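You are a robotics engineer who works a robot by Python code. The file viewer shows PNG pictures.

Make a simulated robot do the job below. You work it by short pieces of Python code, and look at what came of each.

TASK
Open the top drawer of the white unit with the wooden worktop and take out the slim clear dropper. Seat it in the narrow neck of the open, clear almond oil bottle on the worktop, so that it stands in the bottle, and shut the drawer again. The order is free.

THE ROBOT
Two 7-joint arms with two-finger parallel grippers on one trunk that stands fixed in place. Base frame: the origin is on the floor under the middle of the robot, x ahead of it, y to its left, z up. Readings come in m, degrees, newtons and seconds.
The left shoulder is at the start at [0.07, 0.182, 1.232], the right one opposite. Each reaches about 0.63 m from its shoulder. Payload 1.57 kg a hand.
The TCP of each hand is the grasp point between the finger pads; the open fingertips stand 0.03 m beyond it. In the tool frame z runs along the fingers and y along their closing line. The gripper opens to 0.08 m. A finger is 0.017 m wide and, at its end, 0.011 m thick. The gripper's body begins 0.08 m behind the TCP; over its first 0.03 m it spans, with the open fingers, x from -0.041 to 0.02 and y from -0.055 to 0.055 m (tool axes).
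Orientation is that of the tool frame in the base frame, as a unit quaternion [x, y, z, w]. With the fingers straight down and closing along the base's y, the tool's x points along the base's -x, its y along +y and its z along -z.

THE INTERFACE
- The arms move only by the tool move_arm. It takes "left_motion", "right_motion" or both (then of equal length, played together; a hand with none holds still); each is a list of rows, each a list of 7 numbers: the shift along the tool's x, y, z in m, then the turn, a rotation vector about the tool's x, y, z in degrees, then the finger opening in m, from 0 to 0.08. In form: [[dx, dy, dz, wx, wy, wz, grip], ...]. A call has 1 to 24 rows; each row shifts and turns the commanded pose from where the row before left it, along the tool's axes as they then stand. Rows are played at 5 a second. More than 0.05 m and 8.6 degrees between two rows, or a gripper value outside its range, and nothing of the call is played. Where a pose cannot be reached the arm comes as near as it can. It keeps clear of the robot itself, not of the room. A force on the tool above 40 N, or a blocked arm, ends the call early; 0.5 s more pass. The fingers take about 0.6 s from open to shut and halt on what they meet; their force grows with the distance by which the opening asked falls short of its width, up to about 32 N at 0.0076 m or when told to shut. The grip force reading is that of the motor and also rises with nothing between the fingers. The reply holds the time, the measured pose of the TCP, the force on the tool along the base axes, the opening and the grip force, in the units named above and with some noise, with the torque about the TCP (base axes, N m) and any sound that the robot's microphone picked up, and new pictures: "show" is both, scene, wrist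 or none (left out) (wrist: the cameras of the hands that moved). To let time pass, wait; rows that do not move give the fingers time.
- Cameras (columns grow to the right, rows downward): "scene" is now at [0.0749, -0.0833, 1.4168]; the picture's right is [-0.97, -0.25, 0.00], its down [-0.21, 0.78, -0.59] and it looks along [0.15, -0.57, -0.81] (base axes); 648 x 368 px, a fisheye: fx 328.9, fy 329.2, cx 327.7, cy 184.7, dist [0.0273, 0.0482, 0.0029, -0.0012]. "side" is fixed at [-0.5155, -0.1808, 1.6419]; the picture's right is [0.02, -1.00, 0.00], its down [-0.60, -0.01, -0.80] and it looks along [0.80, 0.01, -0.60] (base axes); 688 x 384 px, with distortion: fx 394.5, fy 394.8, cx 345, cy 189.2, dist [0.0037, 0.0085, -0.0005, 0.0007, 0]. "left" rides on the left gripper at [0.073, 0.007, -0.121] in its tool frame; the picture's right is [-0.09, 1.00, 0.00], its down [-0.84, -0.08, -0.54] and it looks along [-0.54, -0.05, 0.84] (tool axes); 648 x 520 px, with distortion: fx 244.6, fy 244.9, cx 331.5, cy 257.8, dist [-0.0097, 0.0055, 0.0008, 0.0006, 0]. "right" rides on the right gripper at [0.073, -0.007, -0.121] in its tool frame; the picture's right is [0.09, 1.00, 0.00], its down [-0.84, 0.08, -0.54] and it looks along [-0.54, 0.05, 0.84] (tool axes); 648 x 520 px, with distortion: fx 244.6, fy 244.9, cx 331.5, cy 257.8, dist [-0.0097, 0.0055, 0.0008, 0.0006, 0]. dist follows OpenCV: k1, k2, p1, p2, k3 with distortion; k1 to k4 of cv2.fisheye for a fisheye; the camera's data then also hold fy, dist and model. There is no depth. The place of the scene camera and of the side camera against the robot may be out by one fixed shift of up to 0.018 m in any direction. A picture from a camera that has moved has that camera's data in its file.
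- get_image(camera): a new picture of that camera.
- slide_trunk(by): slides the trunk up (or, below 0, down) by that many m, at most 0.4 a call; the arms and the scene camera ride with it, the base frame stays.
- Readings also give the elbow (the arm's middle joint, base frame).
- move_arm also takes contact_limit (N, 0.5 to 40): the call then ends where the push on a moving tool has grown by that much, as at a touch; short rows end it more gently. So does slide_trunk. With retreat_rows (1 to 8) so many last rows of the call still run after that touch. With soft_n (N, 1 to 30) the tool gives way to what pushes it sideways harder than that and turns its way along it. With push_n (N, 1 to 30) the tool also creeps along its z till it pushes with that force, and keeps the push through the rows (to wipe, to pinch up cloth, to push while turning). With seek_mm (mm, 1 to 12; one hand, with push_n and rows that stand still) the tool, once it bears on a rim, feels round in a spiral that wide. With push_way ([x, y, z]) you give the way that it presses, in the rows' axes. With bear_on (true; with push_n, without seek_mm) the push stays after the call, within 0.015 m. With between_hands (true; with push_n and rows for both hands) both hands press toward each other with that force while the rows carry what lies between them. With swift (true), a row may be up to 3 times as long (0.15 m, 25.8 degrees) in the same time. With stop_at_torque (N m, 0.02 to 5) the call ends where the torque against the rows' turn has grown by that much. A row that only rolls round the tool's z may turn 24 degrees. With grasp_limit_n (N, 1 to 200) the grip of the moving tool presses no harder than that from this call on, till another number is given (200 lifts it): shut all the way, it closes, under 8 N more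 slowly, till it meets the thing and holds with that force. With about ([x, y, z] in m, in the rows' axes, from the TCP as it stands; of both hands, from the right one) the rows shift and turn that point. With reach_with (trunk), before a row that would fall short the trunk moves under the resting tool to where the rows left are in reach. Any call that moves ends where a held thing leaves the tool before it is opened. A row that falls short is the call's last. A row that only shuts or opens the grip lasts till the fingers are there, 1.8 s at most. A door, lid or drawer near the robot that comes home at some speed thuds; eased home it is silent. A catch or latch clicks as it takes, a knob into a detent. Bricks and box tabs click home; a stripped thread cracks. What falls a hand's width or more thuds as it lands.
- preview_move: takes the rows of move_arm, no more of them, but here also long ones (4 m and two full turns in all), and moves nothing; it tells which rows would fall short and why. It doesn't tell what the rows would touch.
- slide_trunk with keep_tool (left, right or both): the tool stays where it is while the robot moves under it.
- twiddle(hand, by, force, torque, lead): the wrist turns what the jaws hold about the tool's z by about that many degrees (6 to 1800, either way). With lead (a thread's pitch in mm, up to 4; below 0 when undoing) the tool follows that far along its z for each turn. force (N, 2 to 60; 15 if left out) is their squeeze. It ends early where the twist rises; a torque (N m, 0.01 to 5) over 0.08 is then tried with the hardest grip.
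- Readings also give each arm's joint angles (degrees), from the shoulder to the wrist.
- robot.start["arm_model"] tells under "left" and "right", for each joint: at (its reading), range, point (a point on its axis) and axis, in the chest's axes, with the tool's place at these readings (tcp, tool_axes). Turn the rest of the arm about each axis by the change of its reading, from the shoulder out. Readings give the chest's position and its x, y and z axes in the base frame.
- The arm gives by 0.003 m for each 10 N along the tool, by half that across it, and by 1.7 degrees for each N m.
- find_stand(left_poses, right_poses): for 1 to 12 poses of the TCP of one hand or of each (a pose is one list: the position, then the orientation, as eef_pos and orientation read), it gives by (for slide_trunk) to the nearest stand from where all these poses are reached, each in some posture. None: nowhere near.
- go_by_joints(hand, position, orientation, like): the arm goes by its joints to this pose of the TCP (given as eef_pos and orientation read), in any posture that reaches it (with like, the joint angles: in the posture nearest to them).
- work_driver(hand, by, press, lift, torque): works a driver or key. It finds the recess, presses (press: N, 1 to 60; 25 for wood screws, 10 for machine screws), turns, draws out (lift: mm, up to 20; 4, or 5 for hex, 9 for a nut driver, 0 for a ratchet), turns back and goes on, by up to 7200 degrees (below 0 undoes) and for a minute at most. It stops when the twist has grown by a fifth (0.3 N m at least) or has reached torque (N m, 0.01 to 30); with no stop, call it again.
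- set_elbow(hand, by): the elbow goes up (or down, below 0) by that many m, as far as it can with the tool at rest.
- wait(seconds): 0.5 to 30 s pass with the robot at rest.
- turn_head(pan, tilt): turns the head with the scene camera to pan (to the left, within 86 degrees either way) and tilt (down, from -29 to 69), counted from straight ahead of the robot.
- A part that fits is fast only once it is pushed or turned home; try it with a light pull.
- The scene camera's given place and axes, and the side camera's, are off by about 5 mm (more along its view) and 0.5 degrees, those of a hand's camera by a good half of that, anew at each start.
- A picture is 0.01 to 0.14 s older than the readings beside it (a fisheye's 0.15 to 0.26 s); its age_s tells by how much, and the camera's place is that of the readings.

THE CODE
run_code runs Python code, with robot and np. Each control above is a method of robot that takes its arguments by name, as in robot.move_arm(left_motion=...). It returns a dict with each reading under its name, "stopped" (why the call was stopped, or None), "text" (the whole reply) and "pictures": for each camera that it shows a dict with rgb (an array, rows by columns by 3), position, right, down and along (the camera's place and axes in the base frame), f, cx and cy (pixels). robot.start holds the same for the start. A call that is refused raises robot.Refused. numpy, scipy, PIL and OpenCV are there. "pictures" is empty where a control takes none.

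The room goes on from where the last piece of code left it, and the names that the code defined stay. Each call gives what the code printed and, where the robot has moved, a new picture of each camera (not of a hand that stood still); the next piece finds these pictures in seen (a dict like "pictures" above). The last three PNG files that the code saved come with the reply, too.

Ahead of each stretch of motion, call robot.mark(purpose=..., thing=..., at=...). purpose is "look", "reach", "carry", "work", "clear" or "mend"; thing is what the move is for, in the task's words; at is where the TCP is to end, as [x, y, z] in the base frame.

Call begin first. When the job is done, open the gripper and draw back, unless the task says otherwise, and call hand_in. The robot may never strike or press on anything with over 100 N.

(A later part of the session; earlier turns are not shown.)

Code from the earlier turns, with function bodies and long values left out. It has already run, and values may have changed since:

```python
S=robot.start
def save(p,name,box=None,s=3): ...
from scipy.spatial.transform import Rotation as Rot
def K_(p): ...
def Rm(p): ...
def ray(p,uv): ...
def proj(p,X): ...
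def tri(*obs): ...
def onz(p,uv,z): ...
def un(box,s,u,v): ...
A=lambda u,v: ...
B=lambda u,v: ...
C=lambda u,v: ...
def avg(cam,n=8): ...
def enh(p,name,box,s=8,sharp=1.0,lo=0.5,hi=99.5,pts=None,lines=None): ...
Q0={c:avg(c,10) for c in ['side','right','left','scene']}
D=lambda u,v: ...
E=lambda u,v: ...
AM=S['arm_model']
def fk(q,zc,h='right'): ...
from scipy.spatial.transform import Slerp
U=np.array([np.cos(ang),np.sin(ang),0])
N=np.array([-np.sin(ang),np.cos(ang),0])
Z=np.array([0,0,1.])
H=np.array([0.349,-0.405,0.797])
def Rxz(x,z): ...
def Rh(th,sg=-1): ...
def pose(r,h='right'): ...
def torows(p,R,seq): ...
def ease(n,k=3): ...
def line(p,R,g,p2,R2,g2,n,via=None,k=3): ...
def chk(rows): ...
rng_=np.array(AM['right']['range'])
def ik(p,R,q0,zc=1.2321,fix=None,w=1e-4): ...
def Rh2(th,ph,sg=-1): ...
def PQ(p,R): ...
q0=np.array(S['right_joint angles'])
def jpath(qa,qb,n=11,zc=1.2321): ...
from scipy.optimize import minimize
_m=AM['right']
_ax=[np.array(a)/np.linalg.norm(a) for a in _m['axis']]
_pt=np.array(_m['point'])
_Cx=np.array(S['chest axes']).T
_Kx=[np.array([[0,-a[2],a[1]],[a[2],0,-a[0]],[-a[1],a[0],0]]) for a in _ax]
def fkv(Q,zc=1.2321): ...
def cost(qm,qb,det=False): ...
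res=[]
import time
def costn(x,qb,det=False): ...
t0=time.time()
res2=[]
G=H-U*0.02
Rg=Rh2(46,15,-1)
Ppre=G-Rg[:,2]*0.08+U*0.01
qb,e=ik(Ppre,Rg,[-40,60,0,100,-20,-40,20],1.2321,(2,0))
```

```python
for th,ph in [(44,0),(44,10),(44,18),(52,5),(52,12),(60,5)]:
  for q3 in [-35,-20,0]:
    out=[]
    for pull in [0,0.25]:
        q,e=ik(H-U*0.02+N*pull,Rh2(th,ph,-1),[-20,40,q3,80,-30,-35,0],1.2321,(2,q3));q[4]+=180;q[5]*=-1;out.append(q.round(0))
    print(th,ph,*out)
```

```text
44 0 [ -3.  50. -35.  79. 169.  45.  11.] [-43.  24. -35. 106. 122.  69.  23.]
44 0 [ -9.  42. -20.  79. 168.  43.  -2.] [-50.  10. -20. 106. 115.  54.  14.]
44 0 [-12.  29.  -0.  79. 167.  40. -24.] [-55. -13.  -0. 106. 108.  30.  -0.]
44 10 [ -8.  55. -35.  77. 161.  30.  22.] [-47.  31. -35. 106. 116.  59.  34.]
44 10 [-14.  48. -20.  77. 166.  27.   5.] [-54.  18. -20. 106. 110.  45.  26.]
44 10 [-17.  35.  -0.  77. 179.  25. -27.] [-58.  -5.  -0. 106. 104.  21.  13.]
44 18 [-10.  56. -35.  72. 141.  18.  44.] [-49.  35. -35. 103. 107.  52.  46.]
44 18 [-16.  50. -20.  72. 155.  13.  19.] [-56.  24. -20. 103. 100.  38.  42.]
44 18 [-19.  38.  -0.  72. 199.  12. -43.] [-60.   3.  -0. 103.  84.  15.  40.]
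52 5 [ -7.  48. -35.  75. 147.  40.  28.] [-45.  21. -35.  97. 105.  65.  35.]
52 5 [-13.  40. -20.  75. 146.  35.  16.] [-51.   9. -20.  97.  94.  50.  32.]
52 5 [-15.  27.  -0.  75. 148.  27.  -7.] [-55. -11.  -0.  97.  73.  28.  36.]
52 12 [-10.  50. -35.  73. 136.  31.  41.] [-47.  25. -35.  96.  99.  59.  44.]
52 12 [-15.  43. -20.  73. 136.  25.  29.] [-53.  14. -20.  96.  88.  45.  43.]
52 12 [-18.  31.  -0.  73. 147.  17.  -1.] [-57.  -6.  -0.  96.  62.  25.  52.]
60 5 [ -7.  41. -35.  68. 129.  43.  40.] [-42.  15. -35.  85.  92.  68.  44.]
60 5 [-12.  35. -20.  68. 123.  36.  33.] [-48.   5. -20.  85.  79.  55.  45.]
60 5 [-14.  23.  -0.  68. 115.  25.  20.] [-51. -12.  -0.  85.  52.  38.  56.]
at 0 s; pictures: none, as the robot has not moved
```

```python
G=H-U*0.02;Rg=Rh2(54,14,1);Ppre=G-Rg[:,2]*0.085+U*0.01
qb,e=ik(Ppre,Rg,[-40,60,-20,100,130,40,40],1.2321,(2,-20));print(qb,e,Ppre)
def c2(x):
    q=x*50;p,R,pts=fkv(q)
    return costn(q,qb)+100*max(0,0.975-p[0,2])**2+100*max(0,pts[0,3,1]+0.29)**2
r=minimize(c2,np.array([-21,10,-11,118,100,91,30])/50,method='L-BFGS-B',bounds=(rng_+[5,-5])/50);qm=r.x*50
print(qm,costn(qm,qb,True));jpath(q0,qm,9);print();jpath(qm,qb,5)
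def simik(q,seq,zc=1.2321,verbose=False):
    q=np.array(q,float);out=[]
    for p,R,g in seq:
        for it in range(12):
            a,b,pts=fkv(np.vstack([q,q+np.eye(7)*0.01]),zc)
            J=np.array([[*(a[i+1]-a[0]),*(0.2*Rot.from_matrix(b[i+1]@b[0].T).as_rotvec())] for i in range(7)]).T/np.radians(0.01)
            e=np.array([*(p-a[0]),*(0.2*Rot.from_matrix(R@b[0].T).as_rotvec())])
            dq=J.T@np.linalg.solve(J@J.T+1e-5*np.eye(6),e);dq*=min(1,0.08/max(1e-9,abs(dq).max()));q=q+np.degrees(dq)
        out.append(q.copy())
        if verbose: print(q.round(0),'elb',pts[0,3],'wr',pts[0,5],round(np.linalg.norm(e),4))
    return np.array(out)
pm,Rm_,_=fk(qm,1.2321)
seq=line(pm,Rm_,.08,Ppre,Rg,.03,5,k=0)+[(G+N*0.05*i,Rg,0) for i in range(7)]
_=simik(qm,seq,verbose=True)
```

```text
[-38.308  55.408 -20.    102.979 132.748  45.334  38.807] 1.729601988390416e-08 [ 0.28  -0.38   0.845]
[-24.08   30.07  -27.261 114.789 110.852 110.     36.835] (np.float64(0.5673930575833386), np.float64(257.4635743335127), np.float64(0.0009564308080139671), np.float64(5.145751806284874))
   0.0 [ 0.264 -0.37   1.283] dev 0.0 tip d,u,z [ 0.448 -0.077  1.253] z [ 0.001 -0.002 -1.   ] elb [ 0.218 -0.198  1.394]
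   0.12 [ 0.249 -0.398  1.234] dev 0.028 tip d,u,z [ 0.455 -0.112  1.205] z [-0.199 -0.066 -0.978] elb [ 0.261 -0.212  1.337]
   0.25 [ 0.227 -0.424  1.205] dev 0.058 tip d,u,z [ 0.456 -0.154  1.178] z [-0.404 -0.199 -0.893] elb [ 0.282 -0.224  1.269]
   0.38 [ 0.211 -0.446  1.195] dev 0.084 tip d,u,z [ 0.459 -0.189  1.174] z [-0.585 -0.385 -0.714] elb [ 0.28  -0.235  1.198]
   0.5 [ 0.212 -0.459  1.193] dev 0.095 tip d,u,z [ 0.472 -0.203  1.18 ] z [-0.676 -0.592 -0.438] elb [ 0.255 -0.246  1.132]
   0.62 [ 0.232 -0.461  1.181] dev 0.09 tip d,u,z [ 0.493 -0.193  1.178] z [-0.607 -0.784 -0.126] elb [ 0.209 -0.255  1.078]
   0.75 [ 0.259 -0.447  1.141] dev 0.075 tip d,u,z [ 0.511 -0.162  1.144] z [-0.364 -0.925  0.105] elb [ 0.147 -0.265  1.044]
   0.88 [ 0.265 -0.419  1.066] dev 0.054 tip d,u,z [ 0.504 -0.132  1.071] z [-0.026 -0.99   0.139] elb [ 0.078 -0.274  1.032]
   1.0 [ 0.222 -0.378  0.974] dev 0.0 tip d,u,z [ 0.449 -0.127  0.972] z [ 0.247 -0.967 -0.063] elb [ 0.009 -0.283  1.047]

   0.0 [ 0.222 -0.378  0.974] dev 0.0 tip d,u,z [ 0.449 -0.127  0.972] z [ 0.247 -0.967 -0.063] elb [ 0.009 -0.283  1.047]
   0.25 [ 0.256 -0.388  0.947] dev 0.022 tip d,u,z [ 0.483 -0.104  0.943] z [ 0.47  -0.873 -0.13 ] elb [ 0.004 -0.305  1.062]
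   0.5 [ 0.278 -0.39   0.913] dev 0.028 tip d,u,z [ 0.501 -0.083  0.906] z [ 0.63  -0.733 -0.254] elb [ 0.001 -0.324  1.079]
   0.75 [ 0.285 -0.387  0.878] dev 0.02 tip d,u,z [ 0.502 -0.07   0.865] z [ 0.716 -0.565 -0.41 ] elb [ 0.002 -0.342  1.097]
   1.0 [ 0.28  -0.38   0.845] dev 0.0 tip d,u,z [ 0.49  -0.065  0.828] z [ 0.727 -0.381 -0.57 ] elb [ 0.006 -0.358  1.117]
[-28.  36. -28. 115. 117. 101.  39.] elb [ 0.    -0.301  1.061] wr [ 0.149 -0.189  0.98 ] 0.0
[-32.  42. -29. 115. 122.  91.  41.] elb [-0.002 -0.321  1.078] wr [ 0.133 -0.209  0.976] 0.0
[-34.  50. -30. 113. 127.  80.  43.] elb [ 0.003 -0.342  1.096] wr [ 0.123 -0.235  0.972] 0.0
[-34.  57. -31. 109. 132.  67.  45.] elb [ 0.014 -0.359  1.114] wr [ 0.121 -0.266  0.969] 0.0
[-32.  62. -32. 103. 134.  51.  46.] elb [ 0.027 -0.371  1.127] wr [ 0.127 -0.3    0.965] 0.0
[-11.  49. -34.  70. 126.  30.  50.] elb [ 0.06  -0.339  1.079] wr [ 0.182 -0.339  0.917] 0.0
[-20.  49. -35.  82. 125.  40.  48.] elb [ 0.035 -0.34   1.082] wr [ 0.147 -0.304  0.917] 0.0
[-27.  47. -36.  90. 122.  49.  48.] elb [ 0.014 -0.333  1.082] wr [ 0.111 -0.269  0.917] 0.0
[-33.  43. -39.  94. 116.  56.  48.] elb [-0.007 -0.321  1.08 ] wr [ 0.076 -0.233  0.917] 0.0
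[-37.  38. -43.  95. 109.  63.  48.] elb [-0.026 -0.304  1.076] wr [ 0.04  -0.198  0.917] 0.0
[-40.  31. -47.  93. 102.  68.  50.] elb [-0.044 -0.283  1.073] wr [ 0.005 -0.163  0.917] 0.0
[-42.  24. -52.  87.  95.  74.  52.] elb [-0.059 -0.257  1.07 ] wr [-0.031 -0.128  0.917] 0.0
at 0 s; pictures: none, as the robot has not moved
```

```python
qm=np.array([-22,28,-24,116,109,104,36.]);jpath(q0,qm,7)
pm,Rm_,_=fk(qm,1.2321)
robot.mark(purpose='reach',thing='top drawer handle',at=G.tolist())
r=robot.go_by_joints(hand='right',position=pm.tolist(),orientation=Rot.from_matrix(Rm_).as_quat().tolist(),like=qm.tolist())
def rep(r):
    print({k:r[k] for k in r if k.startswith('right_') or k in('t','stopped','chest position') or 'sound' in k})
    ex=[k for k in r if k not in S and k!='pictures']
    if ex: print({k:r[k] for k in ex})
rep(r);last=r
p,R=pose(r)
seq=line(p,R,.08,Ppre,Rg,.034,10,k=2)
rows=torows(p,R,seq);chk(rows)
pv=robot.preview_move(right_motion=torows(p,R,seq+[(G-Rg[:,2]*0.015+N*0.05*i,Rg,0.01) for i in range(7)]));print(pv['text'])
if r['stopped'] is None and 'every row' in pv['text']:
    last=robot.move_arm(right_motion=rows);rep(last)
```

```text
0.0 [ 0.264 -0.37   1.283] dev 0.0 tip d,u,z [ 0.448 -0.077  1.253] z [ 0.001 -0.002 -1.   ] elb [ 0.218 -0.198  1.394]
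   0.17 [ 0.242 -0.409  1.222] dev 0.042 tip d,u,z [ 0.457 -0.127  1.193] z [-0.265 -0.114 -0.958] elb [ 0.27  -0.215  1.316]
   0.33 [ 0.214 -0.443  1.198] dev 0.084 tip d,u,z [ 0.46  -0.182  1.174] z [-0.526 -0.335 -0.782] elb [ 0.284 -0.23   1.224]
   0.5 [ 0.211 -0.464  1.198] dev 0.104 tip d,u,z [ 0.475 -0.208  1.185] z [-0.666 -0.608 -0.432] elb [ 0.257 -0.242  1.135]
   0.67 [ 0.244 -0.463  1.182] dev 0.092 tip d,u,z [ 0.506 -0.186  1.181] z [-0.527 -0.85  -0.027] elb [ 0.194 -0.254  1.066]
   0.83 [ 0.279 -0.433  1.11 ] dev 0.064 tip d,u,z [ 0.522 -0.134  1.115] z [-0.111 -0.98   0.165] elb [ 0.108 -0.266  1.032]
   1.0 [ 0.249 -0.376  0.987] dev 0.0 tip d,u,z [ 0.469 -0.105  0.985] z [ 0.304 -0.951 -0.053] elb [ 0.015 -0.277  1.042]
{'stopped': None, 't': 4.3, 'right_eef_pos': [0.2521, -0.3761, 0.986], 'right_orientation': [0.722, -0.07, 0.272, 0.633], 'right_wrist_force': [0.2, -0.3, -0.2], 'right_wrist_torque': [-0.03, -0.01, 0.02], 'right_finger_gap': 0.0799, 'right_gripper_force': 0.0, 'right_joint angles': [-22.1, 28.0, -23.9, 115.7, 109.0, 103.8, 36.4], 'right_elbow': [0.0144, -0.2794, 1.0419], 'chest position': [0.0024, 0.0002, 1.2322]}
10 rows, max step 0.0171 7.37
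every row is in reach
{'stopped': None, 't': 7.4, 'right_eef_pos': [0.2774, -0.3772, 0.8461], 'right_orientation': [0.795, 0.392, 0.271, 0.374], 'right_wrist_force': [0.6, -0.5, 0.4], 'right_wrist_torque': [0.0, -0.01, -0.01], 'right_finger_gap': 0.0336, 'right_gripper_force': 0.1, 'right_joint angles': [-37.0, 59.1, -25.0, 103.9, 132.6, 48.8, 42.8], 'right_elbow': [0.0135, -0.3662, 1.1246], 'chest position': [0.0019, 0.0002, 1.2323]}
{"right joints allow a turn about the tool's z of": [200.0, -230.0]}
at 7 s; pictures: scene, right, side
```

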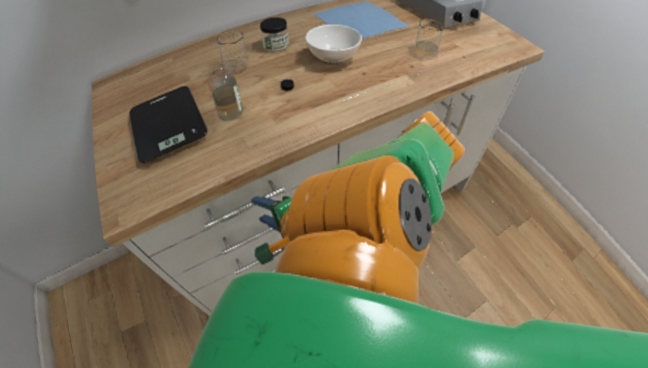

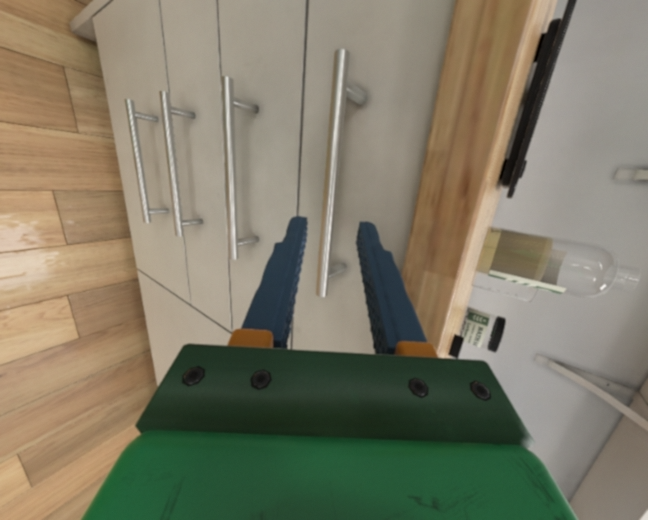

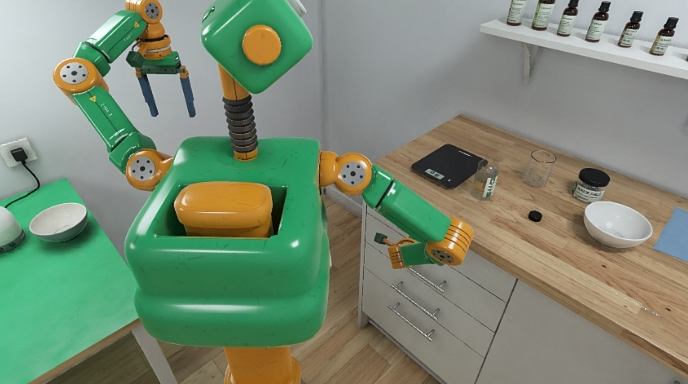

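```python
Q1={c:avg(c,8) for c in ['right','scene']};L1=last
enh(Q1['right'],'a.png',(270,30,420,320),4,0.5,pts=[H-U*0.1,H+U*0.1,H-U*0.08-N*0.033,H+U*0.08-N*0.033,G])
enh(Q1['right'],'b.png',(460,210,648,320),7)
enh(Q1['scene'],'c.png',(190,40,270,130),11)
print(Q1['right']['position'],Ppre)
```

```text
[ 0.226 -0.27   0.92 ] [ 0.28  -0.38   0.845]
at 7 s; pictures: a.png, b.png, c.png
```

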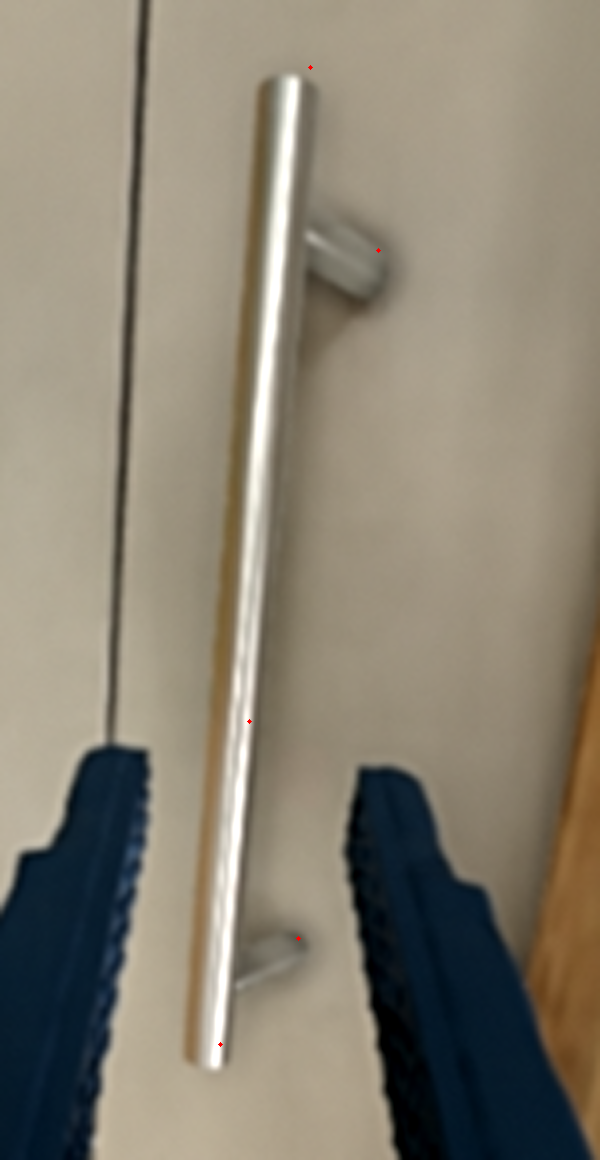

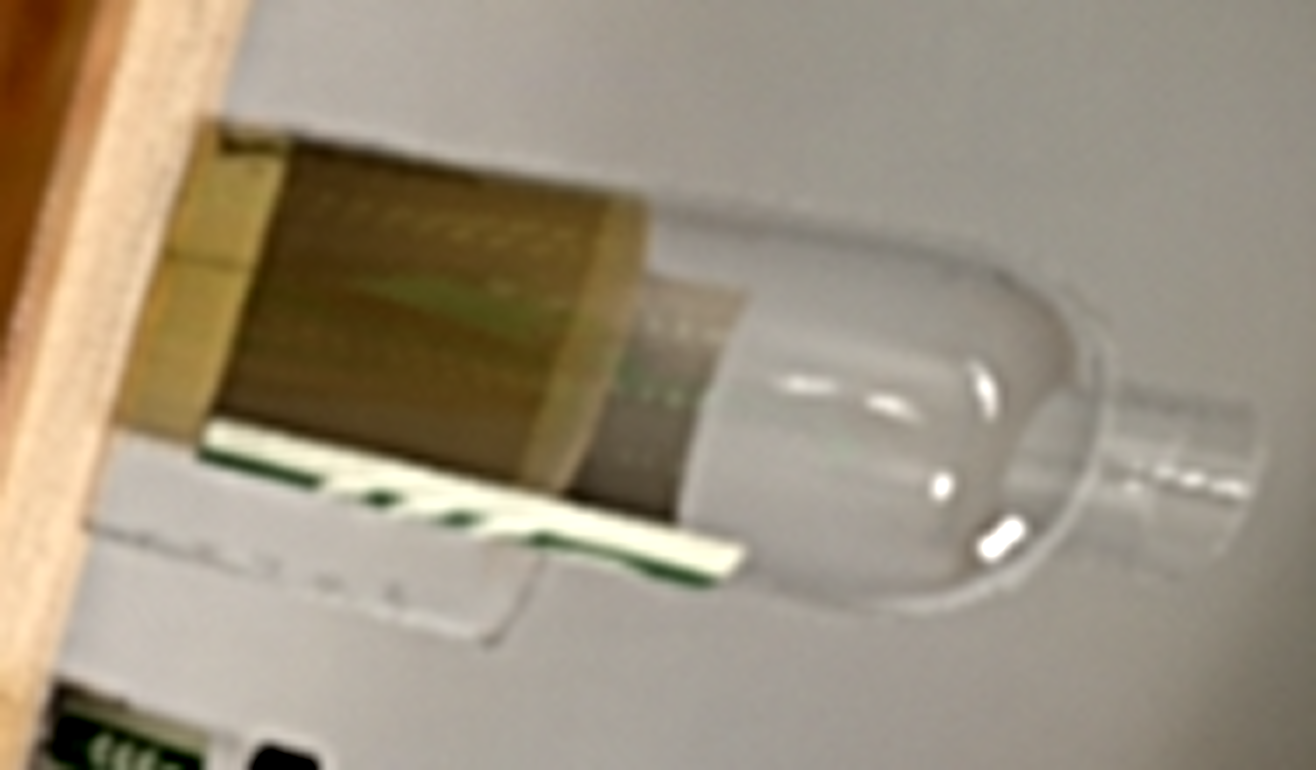

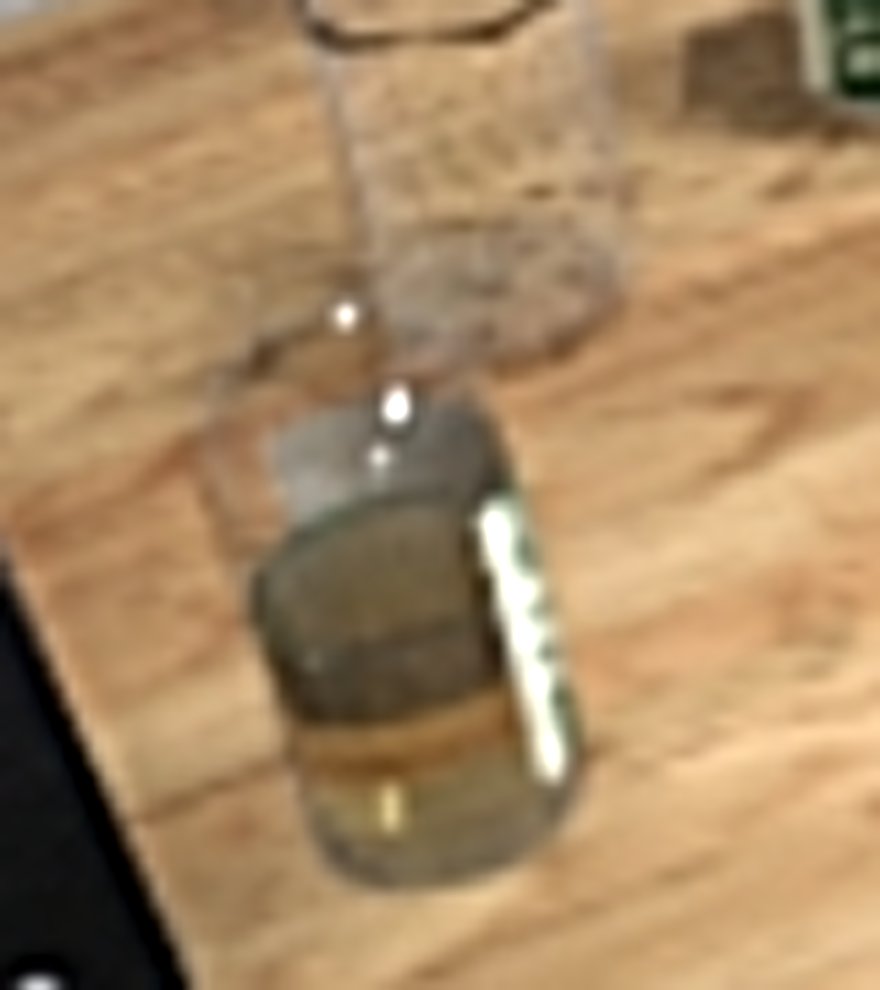

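```python
F=lambda u,v:(Q1['right'],un((270,30),4,u,v))
Fb=lambda u,v:(Q1['right'],un((460,210),7,u,v))
duz=lambda X:np.array([-X@N,X@U,X[2]])
np.set_printoptions(precision=4)
for nm,obs in [('L',(F(288,85),B(1041,461))),('L3',(F(288,85),B(1041,461),A(230,462),C(355,563))),('R',(F(206,1060),B(821,203))),('R3',(F(206,1060),B(821,203),A(446,600))),('postL',(F(365,272),A(280,455),C(303,590))),('postR',(F(295,945),A(451,559)))]:
    X,e=tri(*obs);print(nm,X,duz(X),e)
print('H',duz(H))
o,d1=ray(*F(258,100));o,d2=ray(*F(318,104));print('dia',np.linalg.norm(d1-d2)*np.linalg.norm(H+U*.1-o))
Bb=lambda u,v:(Q0['right'],un((185,195),12,u,v))
print('mouth',tri(Fb(1215,485),Bb(265,705)))
p,R=pose(last)
print('tips',(proj(Q1['right'],[p+R@[0,s*0.0168,0.03] for s in (1,-1)])-[270,30]+.5)*4-.5)
o,d=ray(*Fb(1215,485))
for t in [0.38,0.39,0.40,0.41]: print(o+d*t)
```

```text
L [ 0.4211 -0.3356  0.7908] [0.5353 0.0586 0.7908] [0.0009, 0.0009]
L3 [ 0.4184 -0.334   0.7951] [0.5322 0.0578 0.7951] [0.0026, 0.0019, 0.0037, 0.0021]
R [ 0.2768 -0.4768  0.7953] [ 0.5324 -0.1433  0.7953] [0.003, 0.003]
R3 [ 0.2764 -0.4753  0.7949] [ 0.531  -0.1425  0.7949] [0.003, 0.0036, 0.0026]
postL [ 0.4288 -0.3739  0.7953] [0.5677 0.0368 0.7953] [0.0026, 0.003, 0.0037]
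postR [ 0.313  -0.4835  0.7978] [ 0.5628 -0.1225  0.7978] [0.0003, 0.0003]
H [ 0.533  -0.0415  0.797 ]
dia 0.011286248468413607
mouth (array([ 0.4341, -0.5724,  1.0456]), [0.0017, 0.0017])
tips [[342.8596 796.0859]
 [145.0324 779.7667]]
[ 0.4285 -0.5672  1.0427]
[ 0.4338 -0.575   1.0459]
[ 0.4391 -0.5828  1.0491]
[ 0.4444 -0.5907  1.0524]
at 7 s; pictures: none, as the robot has not moved
```

```python
P=lambda d,u,z:-N*d+U*u+Z*z
Gb=P(0.533,-0.06,0.794);Gt=Gb-Rg[:,2]*0.014
p,R=pose(last)
seq=line(p,R,.034,Gt,Rg,.028,7,k=3)+[(Gt,Rg,0.0)]
rows=torows(p,R,seq);chk(rows)
robot.mark(purpose='reach',thing='top drawer handle',at=Gt.tolist())
last=robot.move_arm(right_motion=rows);rep(last);print(Gt)
```

```text
8 rows, max step 0.0168 0.07
{'stopped': None, 't': 9.7, 'right_eef_pos': [0.3283, -0.4145, 0.8005], 'right_orientation': [0.796, 0.39, 0.277, 0.372], 'right_wrist_force': [-2.5, 2.1, 0.0], 'right_wrist_torque': [0.03, -0.04, 0.14], 'right_finger_gap': 0.0117, 'right_gripper_force': 31.6, 'right_joint angles': [-16.2, 47.8, -27.8, 74.0, 124.9, 29.1, 46.8], 'right_elbow': [0.0442, -0.3367, 1.0773], 'chest position': [0.0023, -0.0001, 1.2321]}
{"right joints allow a turn about the tool's z of": [200.0, -250.0]}
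[ 0.3257 -0.4128  0.802 ]
at 10 s; pictures: scene, right, side
```

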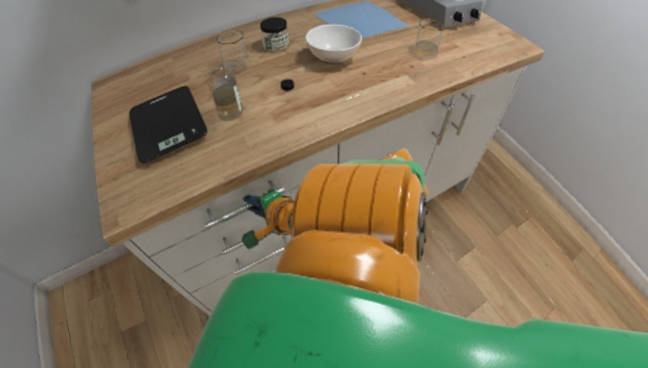

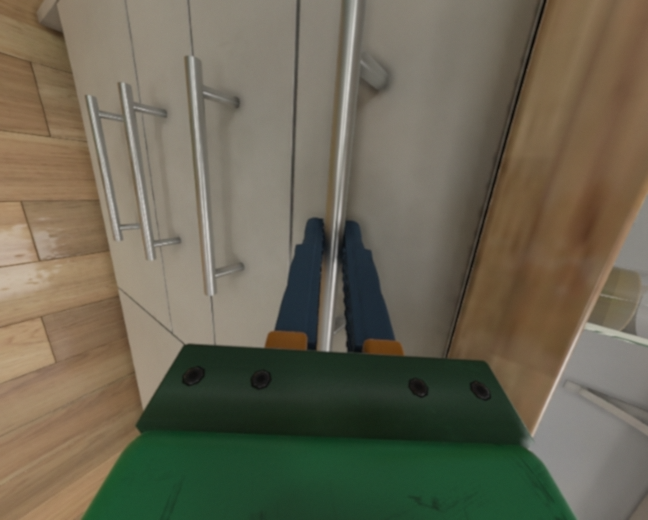

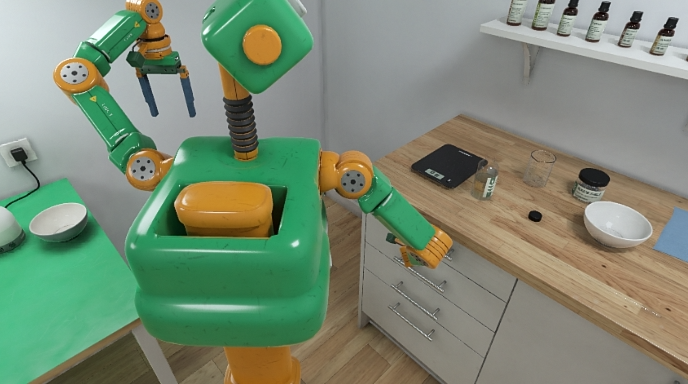

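```python
p,R=pose(last);Pshut=p.copy();Rshut=R.copy()
seq=line(p,R,0,p+N*0.24,R,0,18,k=4);rows=torows(p,R,seq);chk(rows)
pv=robot.preview_move(right_motion=rows);print(pv['text'])
if 'every row' in pv['text']:
    robot.mark(purpose='work',thing='top drawer',at=(p+N*0.24).tolist())
    last=robot.move_arm(right_motion=rows,soft_n=10);rep(last);print(duz(pose(last)[0]-Pshut))
    robot.mark(purpose='look',thing='dropper in the top drawer',at=last['right_eef_pos'])
    last=robot.turn_head(pan=-42,tilt=58);rep(last)
```

```text
18 rows, max step 0.0166 0.0
every row is in reach
{'stopped': None, 't': 13.7, 'right_eef_pos': [0.1588, -0.2461, 0.7998], 'right_orientation': [0.794, 0.39, 0.276, 0.376], 'right_wrist_force': [4.2, -4.0, 0.3], 'right_wrist_torque': [-0.21, -0.05, -0.03], 'right_finger_gap': 0.0118, 'right_gripper_force': 32.2, 'right_joint angles': [-44.9, 28.2, -39.0, 93.3, 96.7, 62.6, 49.2], 'right_elbow': [-0.0569, -0.2729, 1.0787], 'chest position': [0.0023, -0.0013, 1.2332]}
{"right joints allow a turn about the tool's z of": [120.0, -220.0]}
[-0.2389  0.0001 -0.0007]
{'stopped': None, 't': 15.1, 'right_eef_pos': [0.1588, -0.246, 0.7998], 'right_orientation': [0.794, 0.39, 0.276, 0.375], 'right_wrist_force': [2.4, -3.5, 0.2], 'right_wrist_torque': [-0.22, -0.06, -0.04], 'right_finger_gap': 0.0118, 'right_gripper_force': 32.0, 'right_joint angles': [-45.0, 28.2, -39.0, 93.4, 96.8, 62.6, 49.1], 'right_elbow': [-0.0569, -0.2729, 1.0787], 'chest position': [0.0022, -0.0015, 1.2331]}
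at 15 s; pictures: scene, right, side
```

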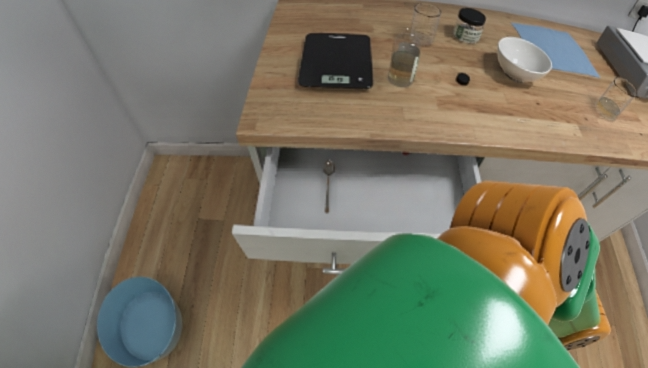

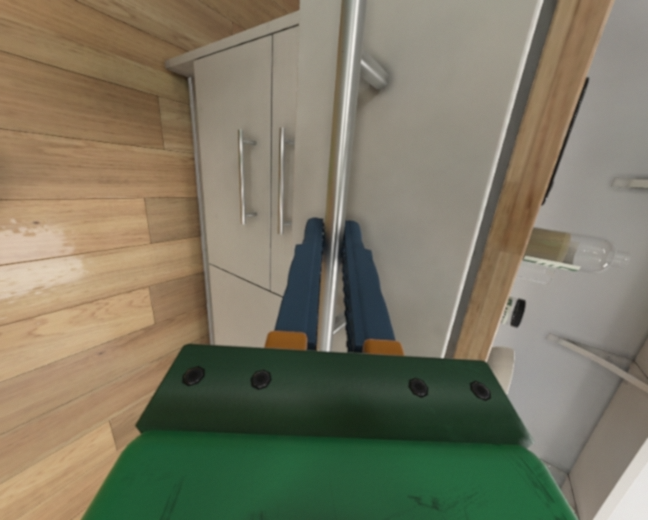

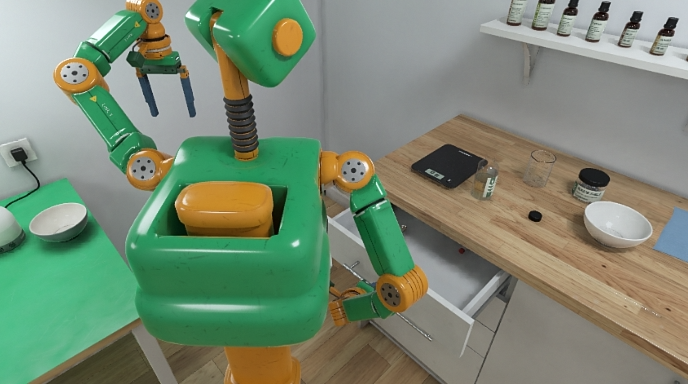

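```python
Q2={c:avg(c,10) for c in ['right','scene','side','left']};L2=last
enh(Q2['scene'],'a.png',(240,130,500,250),5)
enh(Q2['side'],'b.png',(400,210,520,320),8)
enh(Q2['left'],'c.png',(0,60,260,300),4)
```

```text
at 15 s; pictures: a.png, b.png, c.png
```

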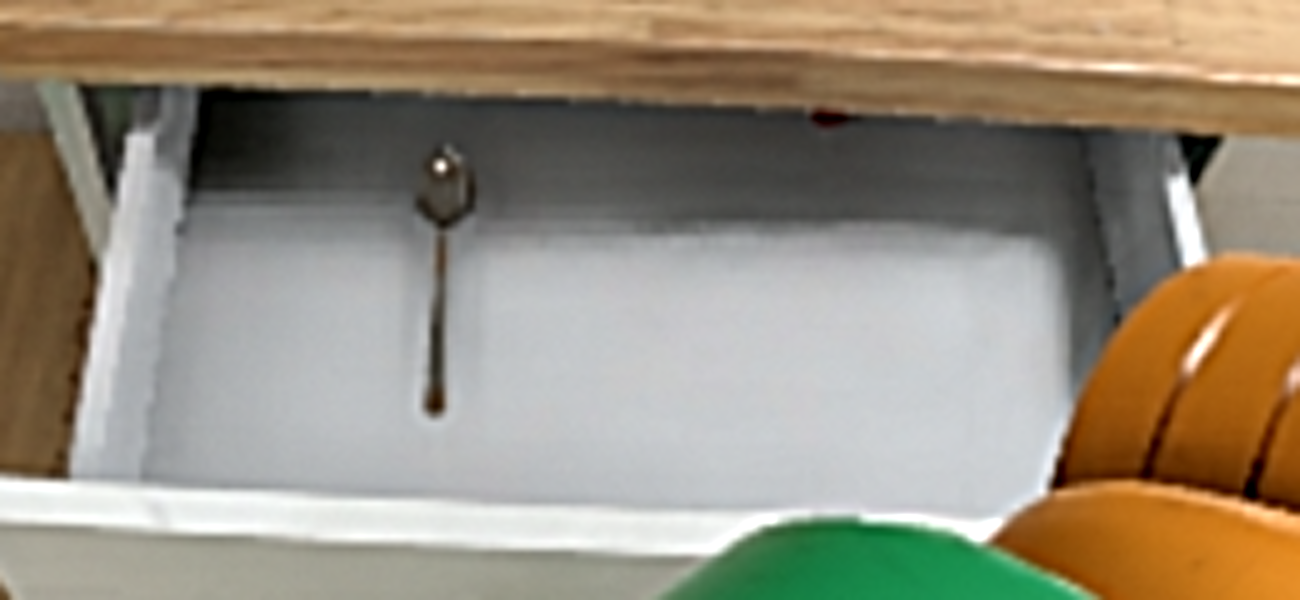

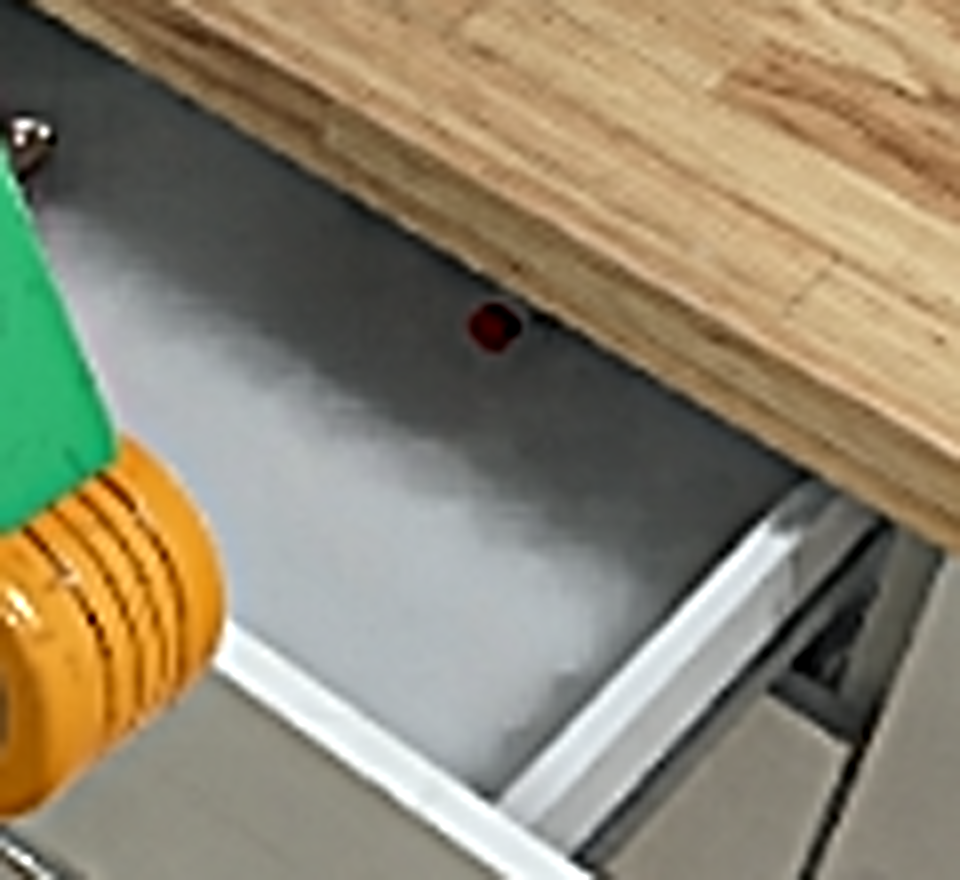

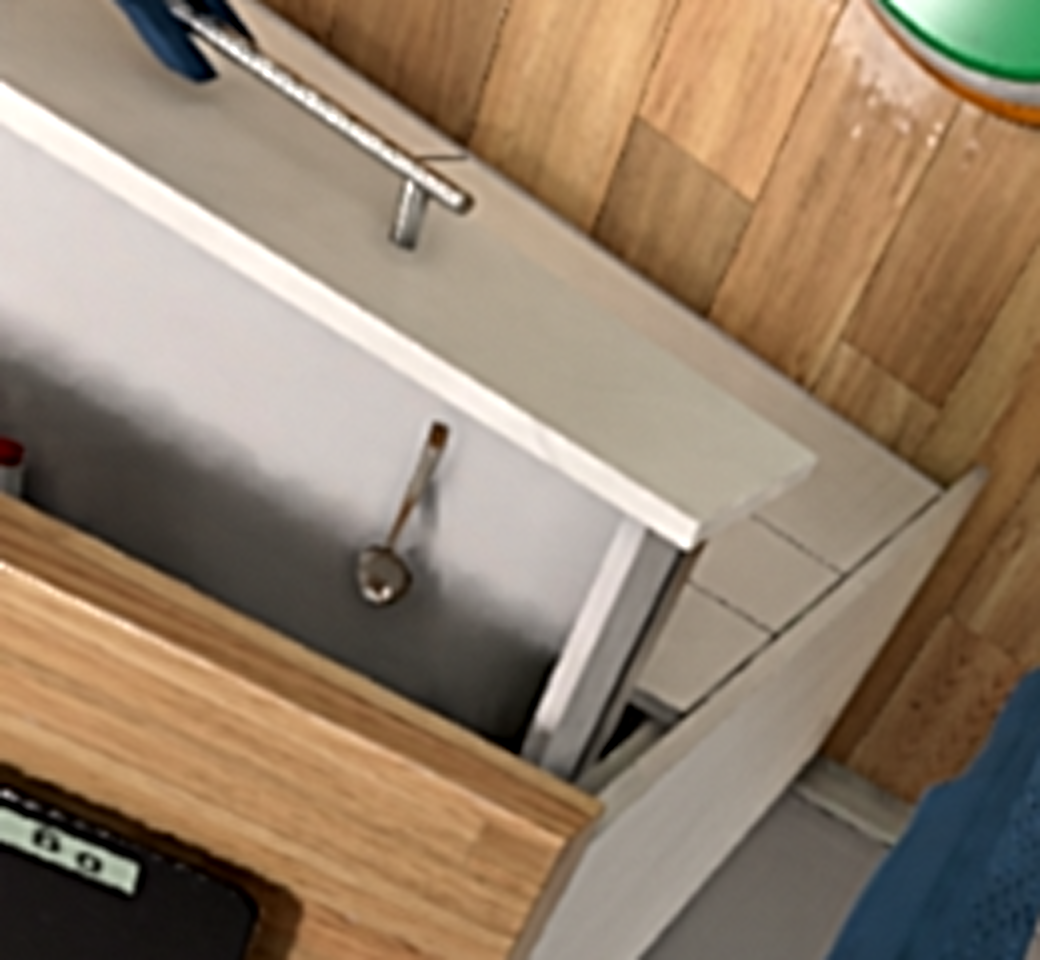

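```python
a2=lambda u,v:(Q2['scene'],un((240,130),5,u,v));b2=lambda u,v:(Q2['side'],un((400,210),8,u,v));c2_=lambda u,v:(Q2['left'],un((0,60),4,u,v))
for nm,obs in [('bulb',(a2(828,112),b2(492,328),c2_(4,452))),('bulb',(b2(492,328),c2_(4,452))),('spoon end',(a2(434,412),c2_(440,427))),('spoon bowl',(a2(445,190),c2_(382,575))),('front top corner',(b2(600,880),)*1+(b2(600,880),))][:4]:
    X,e=tri(*obs);print(nm,X,duz(X),e)
print(duz(onz(*c2_(690,548),0.866)),duz(onz(*c2_(700,524),0.866)))
p,R=pose(last)
seq=[(p+N*0.02*i,R,0) for i in range(1,11)]
print(robot.preview_move(right_motion=torows(p,R,seq))['text'])
_=simik(last['right_joint angles'],seq,verbose=True)
```

```text
bulb [ 0.3458 -0.5256  0.7665] [ 0.6157 -0.1293  0.7665] [0.0072, 0.0065, 0.0014]
bulb [ 0.3428 -0.5225  0.7658] [ 0.6114 -0.1292  0.7658] [0.0028, 0.0028]
spoon end [ 0.3578 -0.2739  0.7608] [0.4469 0.0578 0.7608] [0.0039, 0.0039]
spoon bowl [ 0.4374 -0.3523  0.7716] [0.5586 0.0582 0.7716] [0.004, 0.004]
[0.3496 0.2294 0.866 ] [0.3339 0.2287 0.866 ]
right hand would fall short: row 6, 7, 8, 9, 10 (row 6: the arm would meet the robot's body; short by 0.019 m and 0.0 degrees; no clear posture reaches the last pose from here; with reach_with the robot looks for a place from which the rows are in reach)
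[-46.  26. -41.  92.  94.  65.  50.] elb [-0.0639 -0.2645  1.0783] wr [-0.009  -0.152   0.9187] 0.0
[-47.  23. -43.  90.  91.  67.  51.] elb [-0.0691 -0.2548  1.078 ] wr [-0.0232 -0.1379  0.9187] 0.0
[-47.  21. -45.  87.  88.  69.  53.] elb [-0.0736 -0.2444  1.0777] wr [-0.0374 -0.1239  0.9187] 0.0
[-48.  18. -47.  83.  85.  72.  55.] elb [-0.0775 -0.2334  1.0774] wr [-0.0516 -0.1098  0.9187] 0.0
[-48.  15. -49.  79.  83.  74.  56.] elb [-0.0806 -0.2217  1.0769] wr [-0.0657 -0.0957  0.9187] 0.0
[-48.  11. -51.  74.  81.  77.  59.] elb [-0.0828 -0.2091  1.0764] wr [-0.0799 -0.0816  0.9187] 0.0
[-48.   8. -52.  69.  79.  79.  61.] elb [-0.0839 -0.1954  1.0758] wr [-0.0941 -0.0675  0.9187] 0.0
[-48.   4. -54.  62.  77.  82.  64.] elb [-0.0837 -0.1803  1.075 ] wr [-0.1083 -0.0534  0.9187] 0.0
[-47.  -0. -55.  54.  76.  85.  67.] elb [-0.0815 -0.163   1.0741] wr [-0.1225 -0.0393  0.9187] 0.0
[-46.  -6. -56.  43.  74.  89.  72.] elb [-0.0759 -0.1422  1.0729] wr [-0.1367 -0.0252  0.9187] 0.0
at 15 s; pictures: scene, side
```

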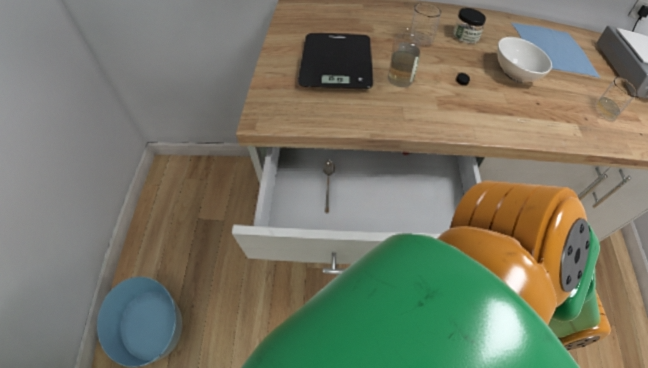

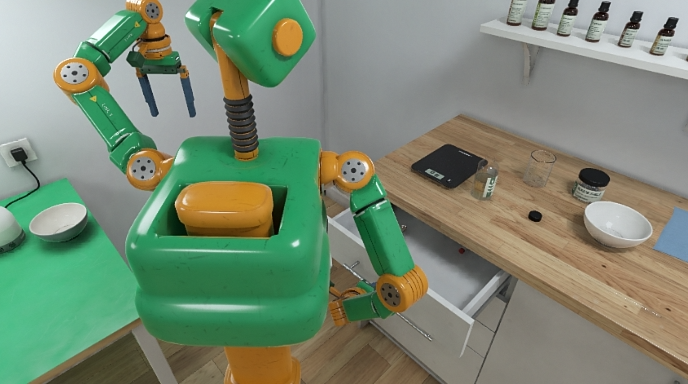

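```python
p,R=pose(last);bar=p+R[:,2]*0.012
for th,ph in [(54,14),(40,14),(30,14),(45,25),(54,28)]:
    R2=Rh2(th,ph,1);sl=Slerp([0,1],Rot.from_matrix([R,R2]))
    seq=[]
    for i in range(1,10):
        Ri=sl(min(1,i/6)).as_matrix();seq.append((bar+N*0.02*i-Ri[:,2]*0.012,Ri,0))
    print(th,ph,robot.preview_move(right_motion=torows(p,R,seq))['text'][:140])
    q=simik(last['right_joint angles'],seq)[6];print(q.round(0),fkv(q)[2][0,[3,5]].ravel())
```

```text
54 14 right hand would fall short: row 6, 7, 8, 9 (row 6: the arm would meet the robot's body; short by 0.02 m and 0.0 degrees; no clear posture r
[-48.   8. -52.  69.  79.  79.  60.] [-0.0843 -0.1959  1.0762 -0.0933 -0.0673  0.9196]
40 14 right hand would fall short: row 7, 8, 9 (row 7: the arm would meet the robot's body; short by 0.004 m and 0.0 degrees; no clear posture rea
[-55.  19. -50.  94.  93.  66.  49.] [-0.0956 -0.2365  1.0981 -0.0679 -0.0925  0.958 ]
30 14 right hand would fall short: row 9 (row 9: the arm would meet the robot's body; short by 0.011 m and 0.0 degrees; no clear posture reaches t
[-58.  25. -47. 107. 107.  59.  40.] [-0.0947 -0.2617  1.11   -0.046  -0.1142  0.9796]
45 25 right hand would fall short: row 9 (row 9: the arm would meet the robot's body; short by 0.016 m and 0.0 degrees; no clear posture reaches t
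[-52.  22. -54.  82.  79.  68.  66.] [-0.0864 -0.2468  1.0917 -0.0988 -0.1183  0.9353]
54 28 right hand would fall short: row 8, 9 (row 8: the arm would meet the robot's body; short by 0.019 m and 0.0 degrees; no clear posture reache
[-47.  15. -56.  64.  70.  78.  73.] [-0.0788 -0.2224  1.0753 -0.1177 -0.1142  0.9082]
at 15 s; pictures: scene, side
```

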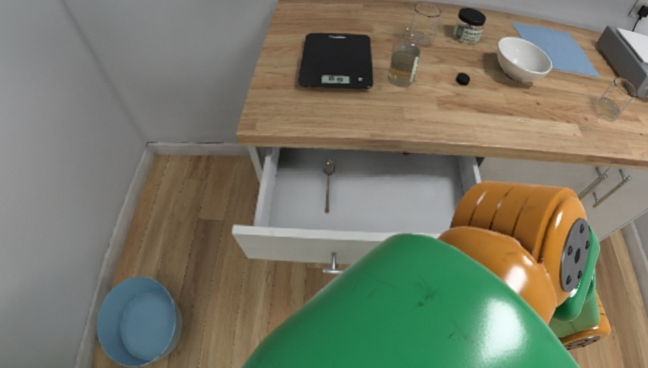

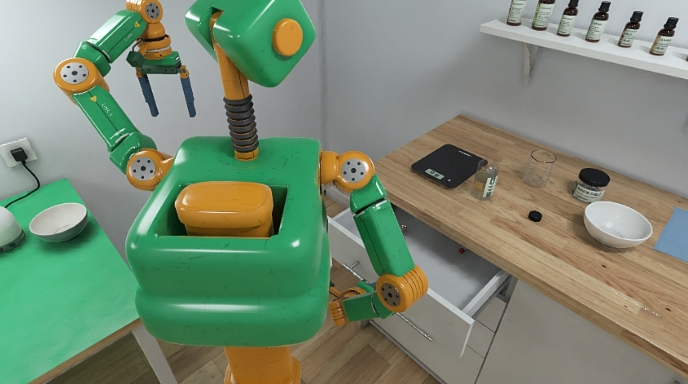

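```python
def Rpick(th,t=None):
    t=-N if t is None else t;a=np.radians(th);return Rxz(-t,t*np.sin(a)-Z*np.cos(a))
def flip(q): q=q.copy();q[4]+=180;q[5]*=-1;q[6]+=180;return q
for zc in [1.2321,1.29]:
  for th in [25,35,45]:
    out=[]
    for q3 in [-40,-10,20]:
        q,e=ik(P(0.50,-0.129,0.785),Rpick(th),[-20,40,q3,80,0,-35,-80],zc,(2,q3));out.append(flip(q).round(0))
    print(zc,th,*out)
p,R=pose(last)
R2=Rh2(36,14,1);pe=bar+N*0.12-R2[:,2]*0.012
for th in [30,40,48]:
    R3=Rh2(30,35,1);R4=Rpick(th)
    seq=[(pe,R2,0),(pe-R2[:,2]*0.025,R2,0.028),(P(0.17,-0.15,0.90),R3,0.028),(P(0.30,-0.15,0.92),Slerp([0,1],Rot.from_matrix([R3,R4]))(.5).as_matrix(),0.03),(P(0.44,-0.129,0.86),R4,0.04),(P(0.50,-0.129,0.785),R4,0.04)]
    print(th,robot.preview_move(right_motion=torows(p,R,seq))['text'][:240])
    fine=[];a=(p,R,0)
    for b in seq: fine+=line(*a,*b,4,k=0);a=b
    Qs=simik(last['right_joint angles'],fine)[3::4];print(np.hstack([Qs.round(0),fkv(Qs)[2][:,[3,5]].reshape(-1,6).round(2)]))
```

```text
1.2321 25 [ -8.  67. -40.  80. 207.  32. 265.] [-21.  54. -10.  80. 209.  39. 241.] [-18.  29.  20.  80. 203.  51. 207.]
1.2321 35 [-13.  64. -40.  83. 178.  35. 290.] [-26.  49. -10.  83. 184.  36. 260.] [-23.  24.  20.  83. 191.  39. 215.]
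1.2321 45 [-16.  58. -40.  81. 335. -42. 126.] [-27.  43. -10.  81. 336. -34.  99.] [-25.  18.  20.  81. 172.  26. 227.]
1.29 25 [ -0.  50. -40.  54. 209.  23. 249.] [ -7.  39. -10.  54. 208.  29. 222.] [ -6.  24.  20.  54. 201.  36. 195.]
1.29 35 [ -5.  46. -40.  55. 344. -22. 111.] [-12.  35. -10.  56. 177.  21. 251.] [-10.  20.  20.  56. 190.  22. 205.]
1.29 45 [ -6.  40. -40.  50. 315. -28. 136.] [-12.  30. -10.  50. 308. -19. 115.] [-11.  16.  20.  50. 146.   8. 247.]
30 right hand would fall short: row 5, 6 (row 5: joint 1, 5 at its end (1 is at the shoulder); short by 0.018 m and 5.0 degrees; another posture of the arm reaches the last pose; with reach_with the robot looks for a place from which the rows 
[[ -56.     24.    -46.    103.    102.     61.     43.     -0.09   -0.26    1.1    -0.05   -0.11    0.97]
 [ -60.     25.    -48.    107.     98.     64.     43.     -0.1    -0.26    1.12   -0.06   -0.11    0.99]
 [ -78.     61.    -52.    109.     73.     72.     88.     -0.05   -0.37    1.19   -0.13   -0.25    1.05]
 [ -81.    115.    -47.    139.    117.     81.     54.      0.15   -0.39    1.23    0.01   -0.31    1.11]
 [ -88.    146.    -23.    119.    164.     59.     28.      0.25   -0.31    1.22    0.15   -0.33    1.04]
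 [-108.    144.     -9.     82.    162.     39.     34.      0.23   -0.31    1.16    0.19   -0.37    0.97]]
40 every row is in reach
[[ -56.     24.    -46.    103.    102.     61.     43.     -0.09   -0.26    1.1    -0.05   -0.11    0.97]
 [ -60.     25.    -48.    107.     98.     64.     43.     -0.1    -0.26    1.12   -0.06   -0.11    0.99]
 [ -78.     61.    -52.    109.     73.     72.     88.     -0.05   -0.37    1.19   -0.13   -0.25    1.05]
 [ -82.    108.    -44.    141.    120.     84.     44.      0.12   -0.4     1.22    0.     -0.29    1.1 ]
 [ -93.    126.     -5.    119.    168.     72.      2.      0.2    -0.36    1.2     0.13   -0.31    1.02]
 [-115.    134.     10.     83.    170.     51.     11.      0.2    -0.34    1.15    0.17   -0.35    0.95]]
48 every row is in reach
[[-56.    24.   -46.   103.   102.    61.    43.    -0.09  -0.26   1.1   -0.05  -0.11   0.97]
 [-60.    25.   -48.   107.    98.    64.    43.    -0.1   -0.26   1.12  -0.06  -0.11   0.99]
 [-78.    61.   -52.   109.    73.    72.    88.    -0.05  -0.37   1.19  -0.13  -0.25   1.05]
 [-82.   101.   -40.   141.   120.    86.    36.     0.1   -0.4    1.22  -0.    -0.28   1.09]
 [-47.    69.   -22.   117.   151.    64.   -51.     0.02  -0.38   1.16   0.11  -0.29   1.  ]
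 [-21.    51.   -29.    79.   148.    41.   -58.     0.04  -0.35   1.09   0.15  -0.33   0.93]]
at 15 s; pictures: scene, side
```

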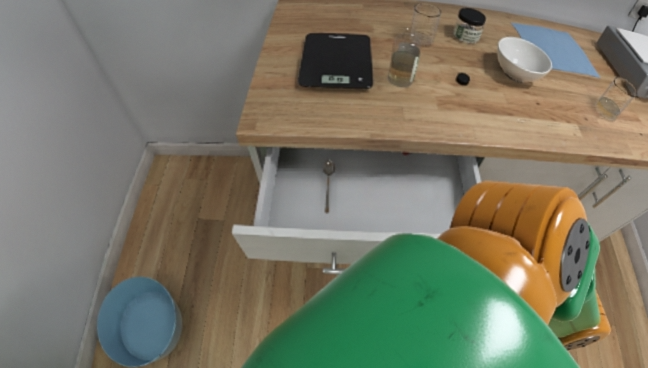

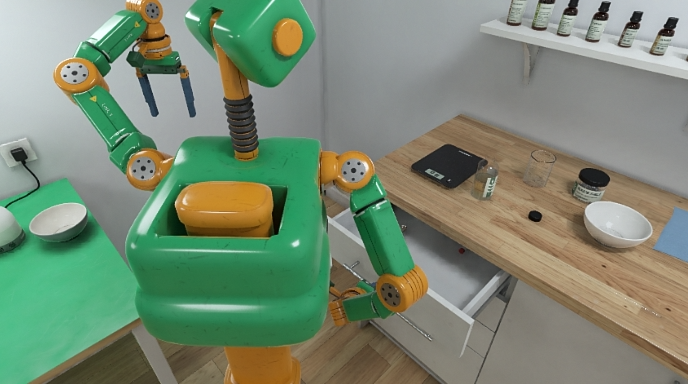

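```python
p,R=pose(last)
seq=line(p,R,0,pe,R2,0,12,k=2);rows=torows(p,R,seq);chk(rows)
robot.mark(purpose='work',thing='top drawer',at=pe.tolist())
last=robot.move_arm(right_motion=rows,contact_limit=16);rep(last);p,R=pose(last);print(duz(p+R[:,2]*0.012),duz(Pshut+Rshut[:,2]*0.012),pe)
Q3={c:avg(c,10) for c in ['right','scene','side','left']};L3=last
enh(Q3['scene'],'a.png',(360,130,470,220),10)
enh(Q3['side'],'b.png',(400,210,520,320),8)
enh(Q3['left'],'c.png',(0,110,90,200),10)
```

```text
12 rows, max step 0.0113 1.75
{'stopped': None, 't': 20.3, 'right_eef_pos': [0.0752, -0.1628, 0.8038], 'right_orientation': [0.858, 0.395, 0.225, 0.24], 'right_wrist_force': [6.1, 0.0, -8.7], 'right_wrist_torque': [-0.02, -0.07, 0.06], 'right_finger_gap': 0.0118, 'right_gripper_force': 32.4, 'right_joint angles': [-54.9, 25.0, -48.2, 102.7, 101.8, 62.9, 44.0], 'right_elbow': [-0.089, -0.2593, 1.1038], 'chest position': [0.0021, -0.0013, 1.2316]}
{"right joints allow a turn about the tool's z of": [130.0, -220.0]}
[ 0.175  -0.0597  0.7944] [ 0.5344 -0.0598  0.7937] [ 0.0755 -0.1632  0.8024]
at 20 s; pictures: scene, right, side, a.png, b.png, c.png
```

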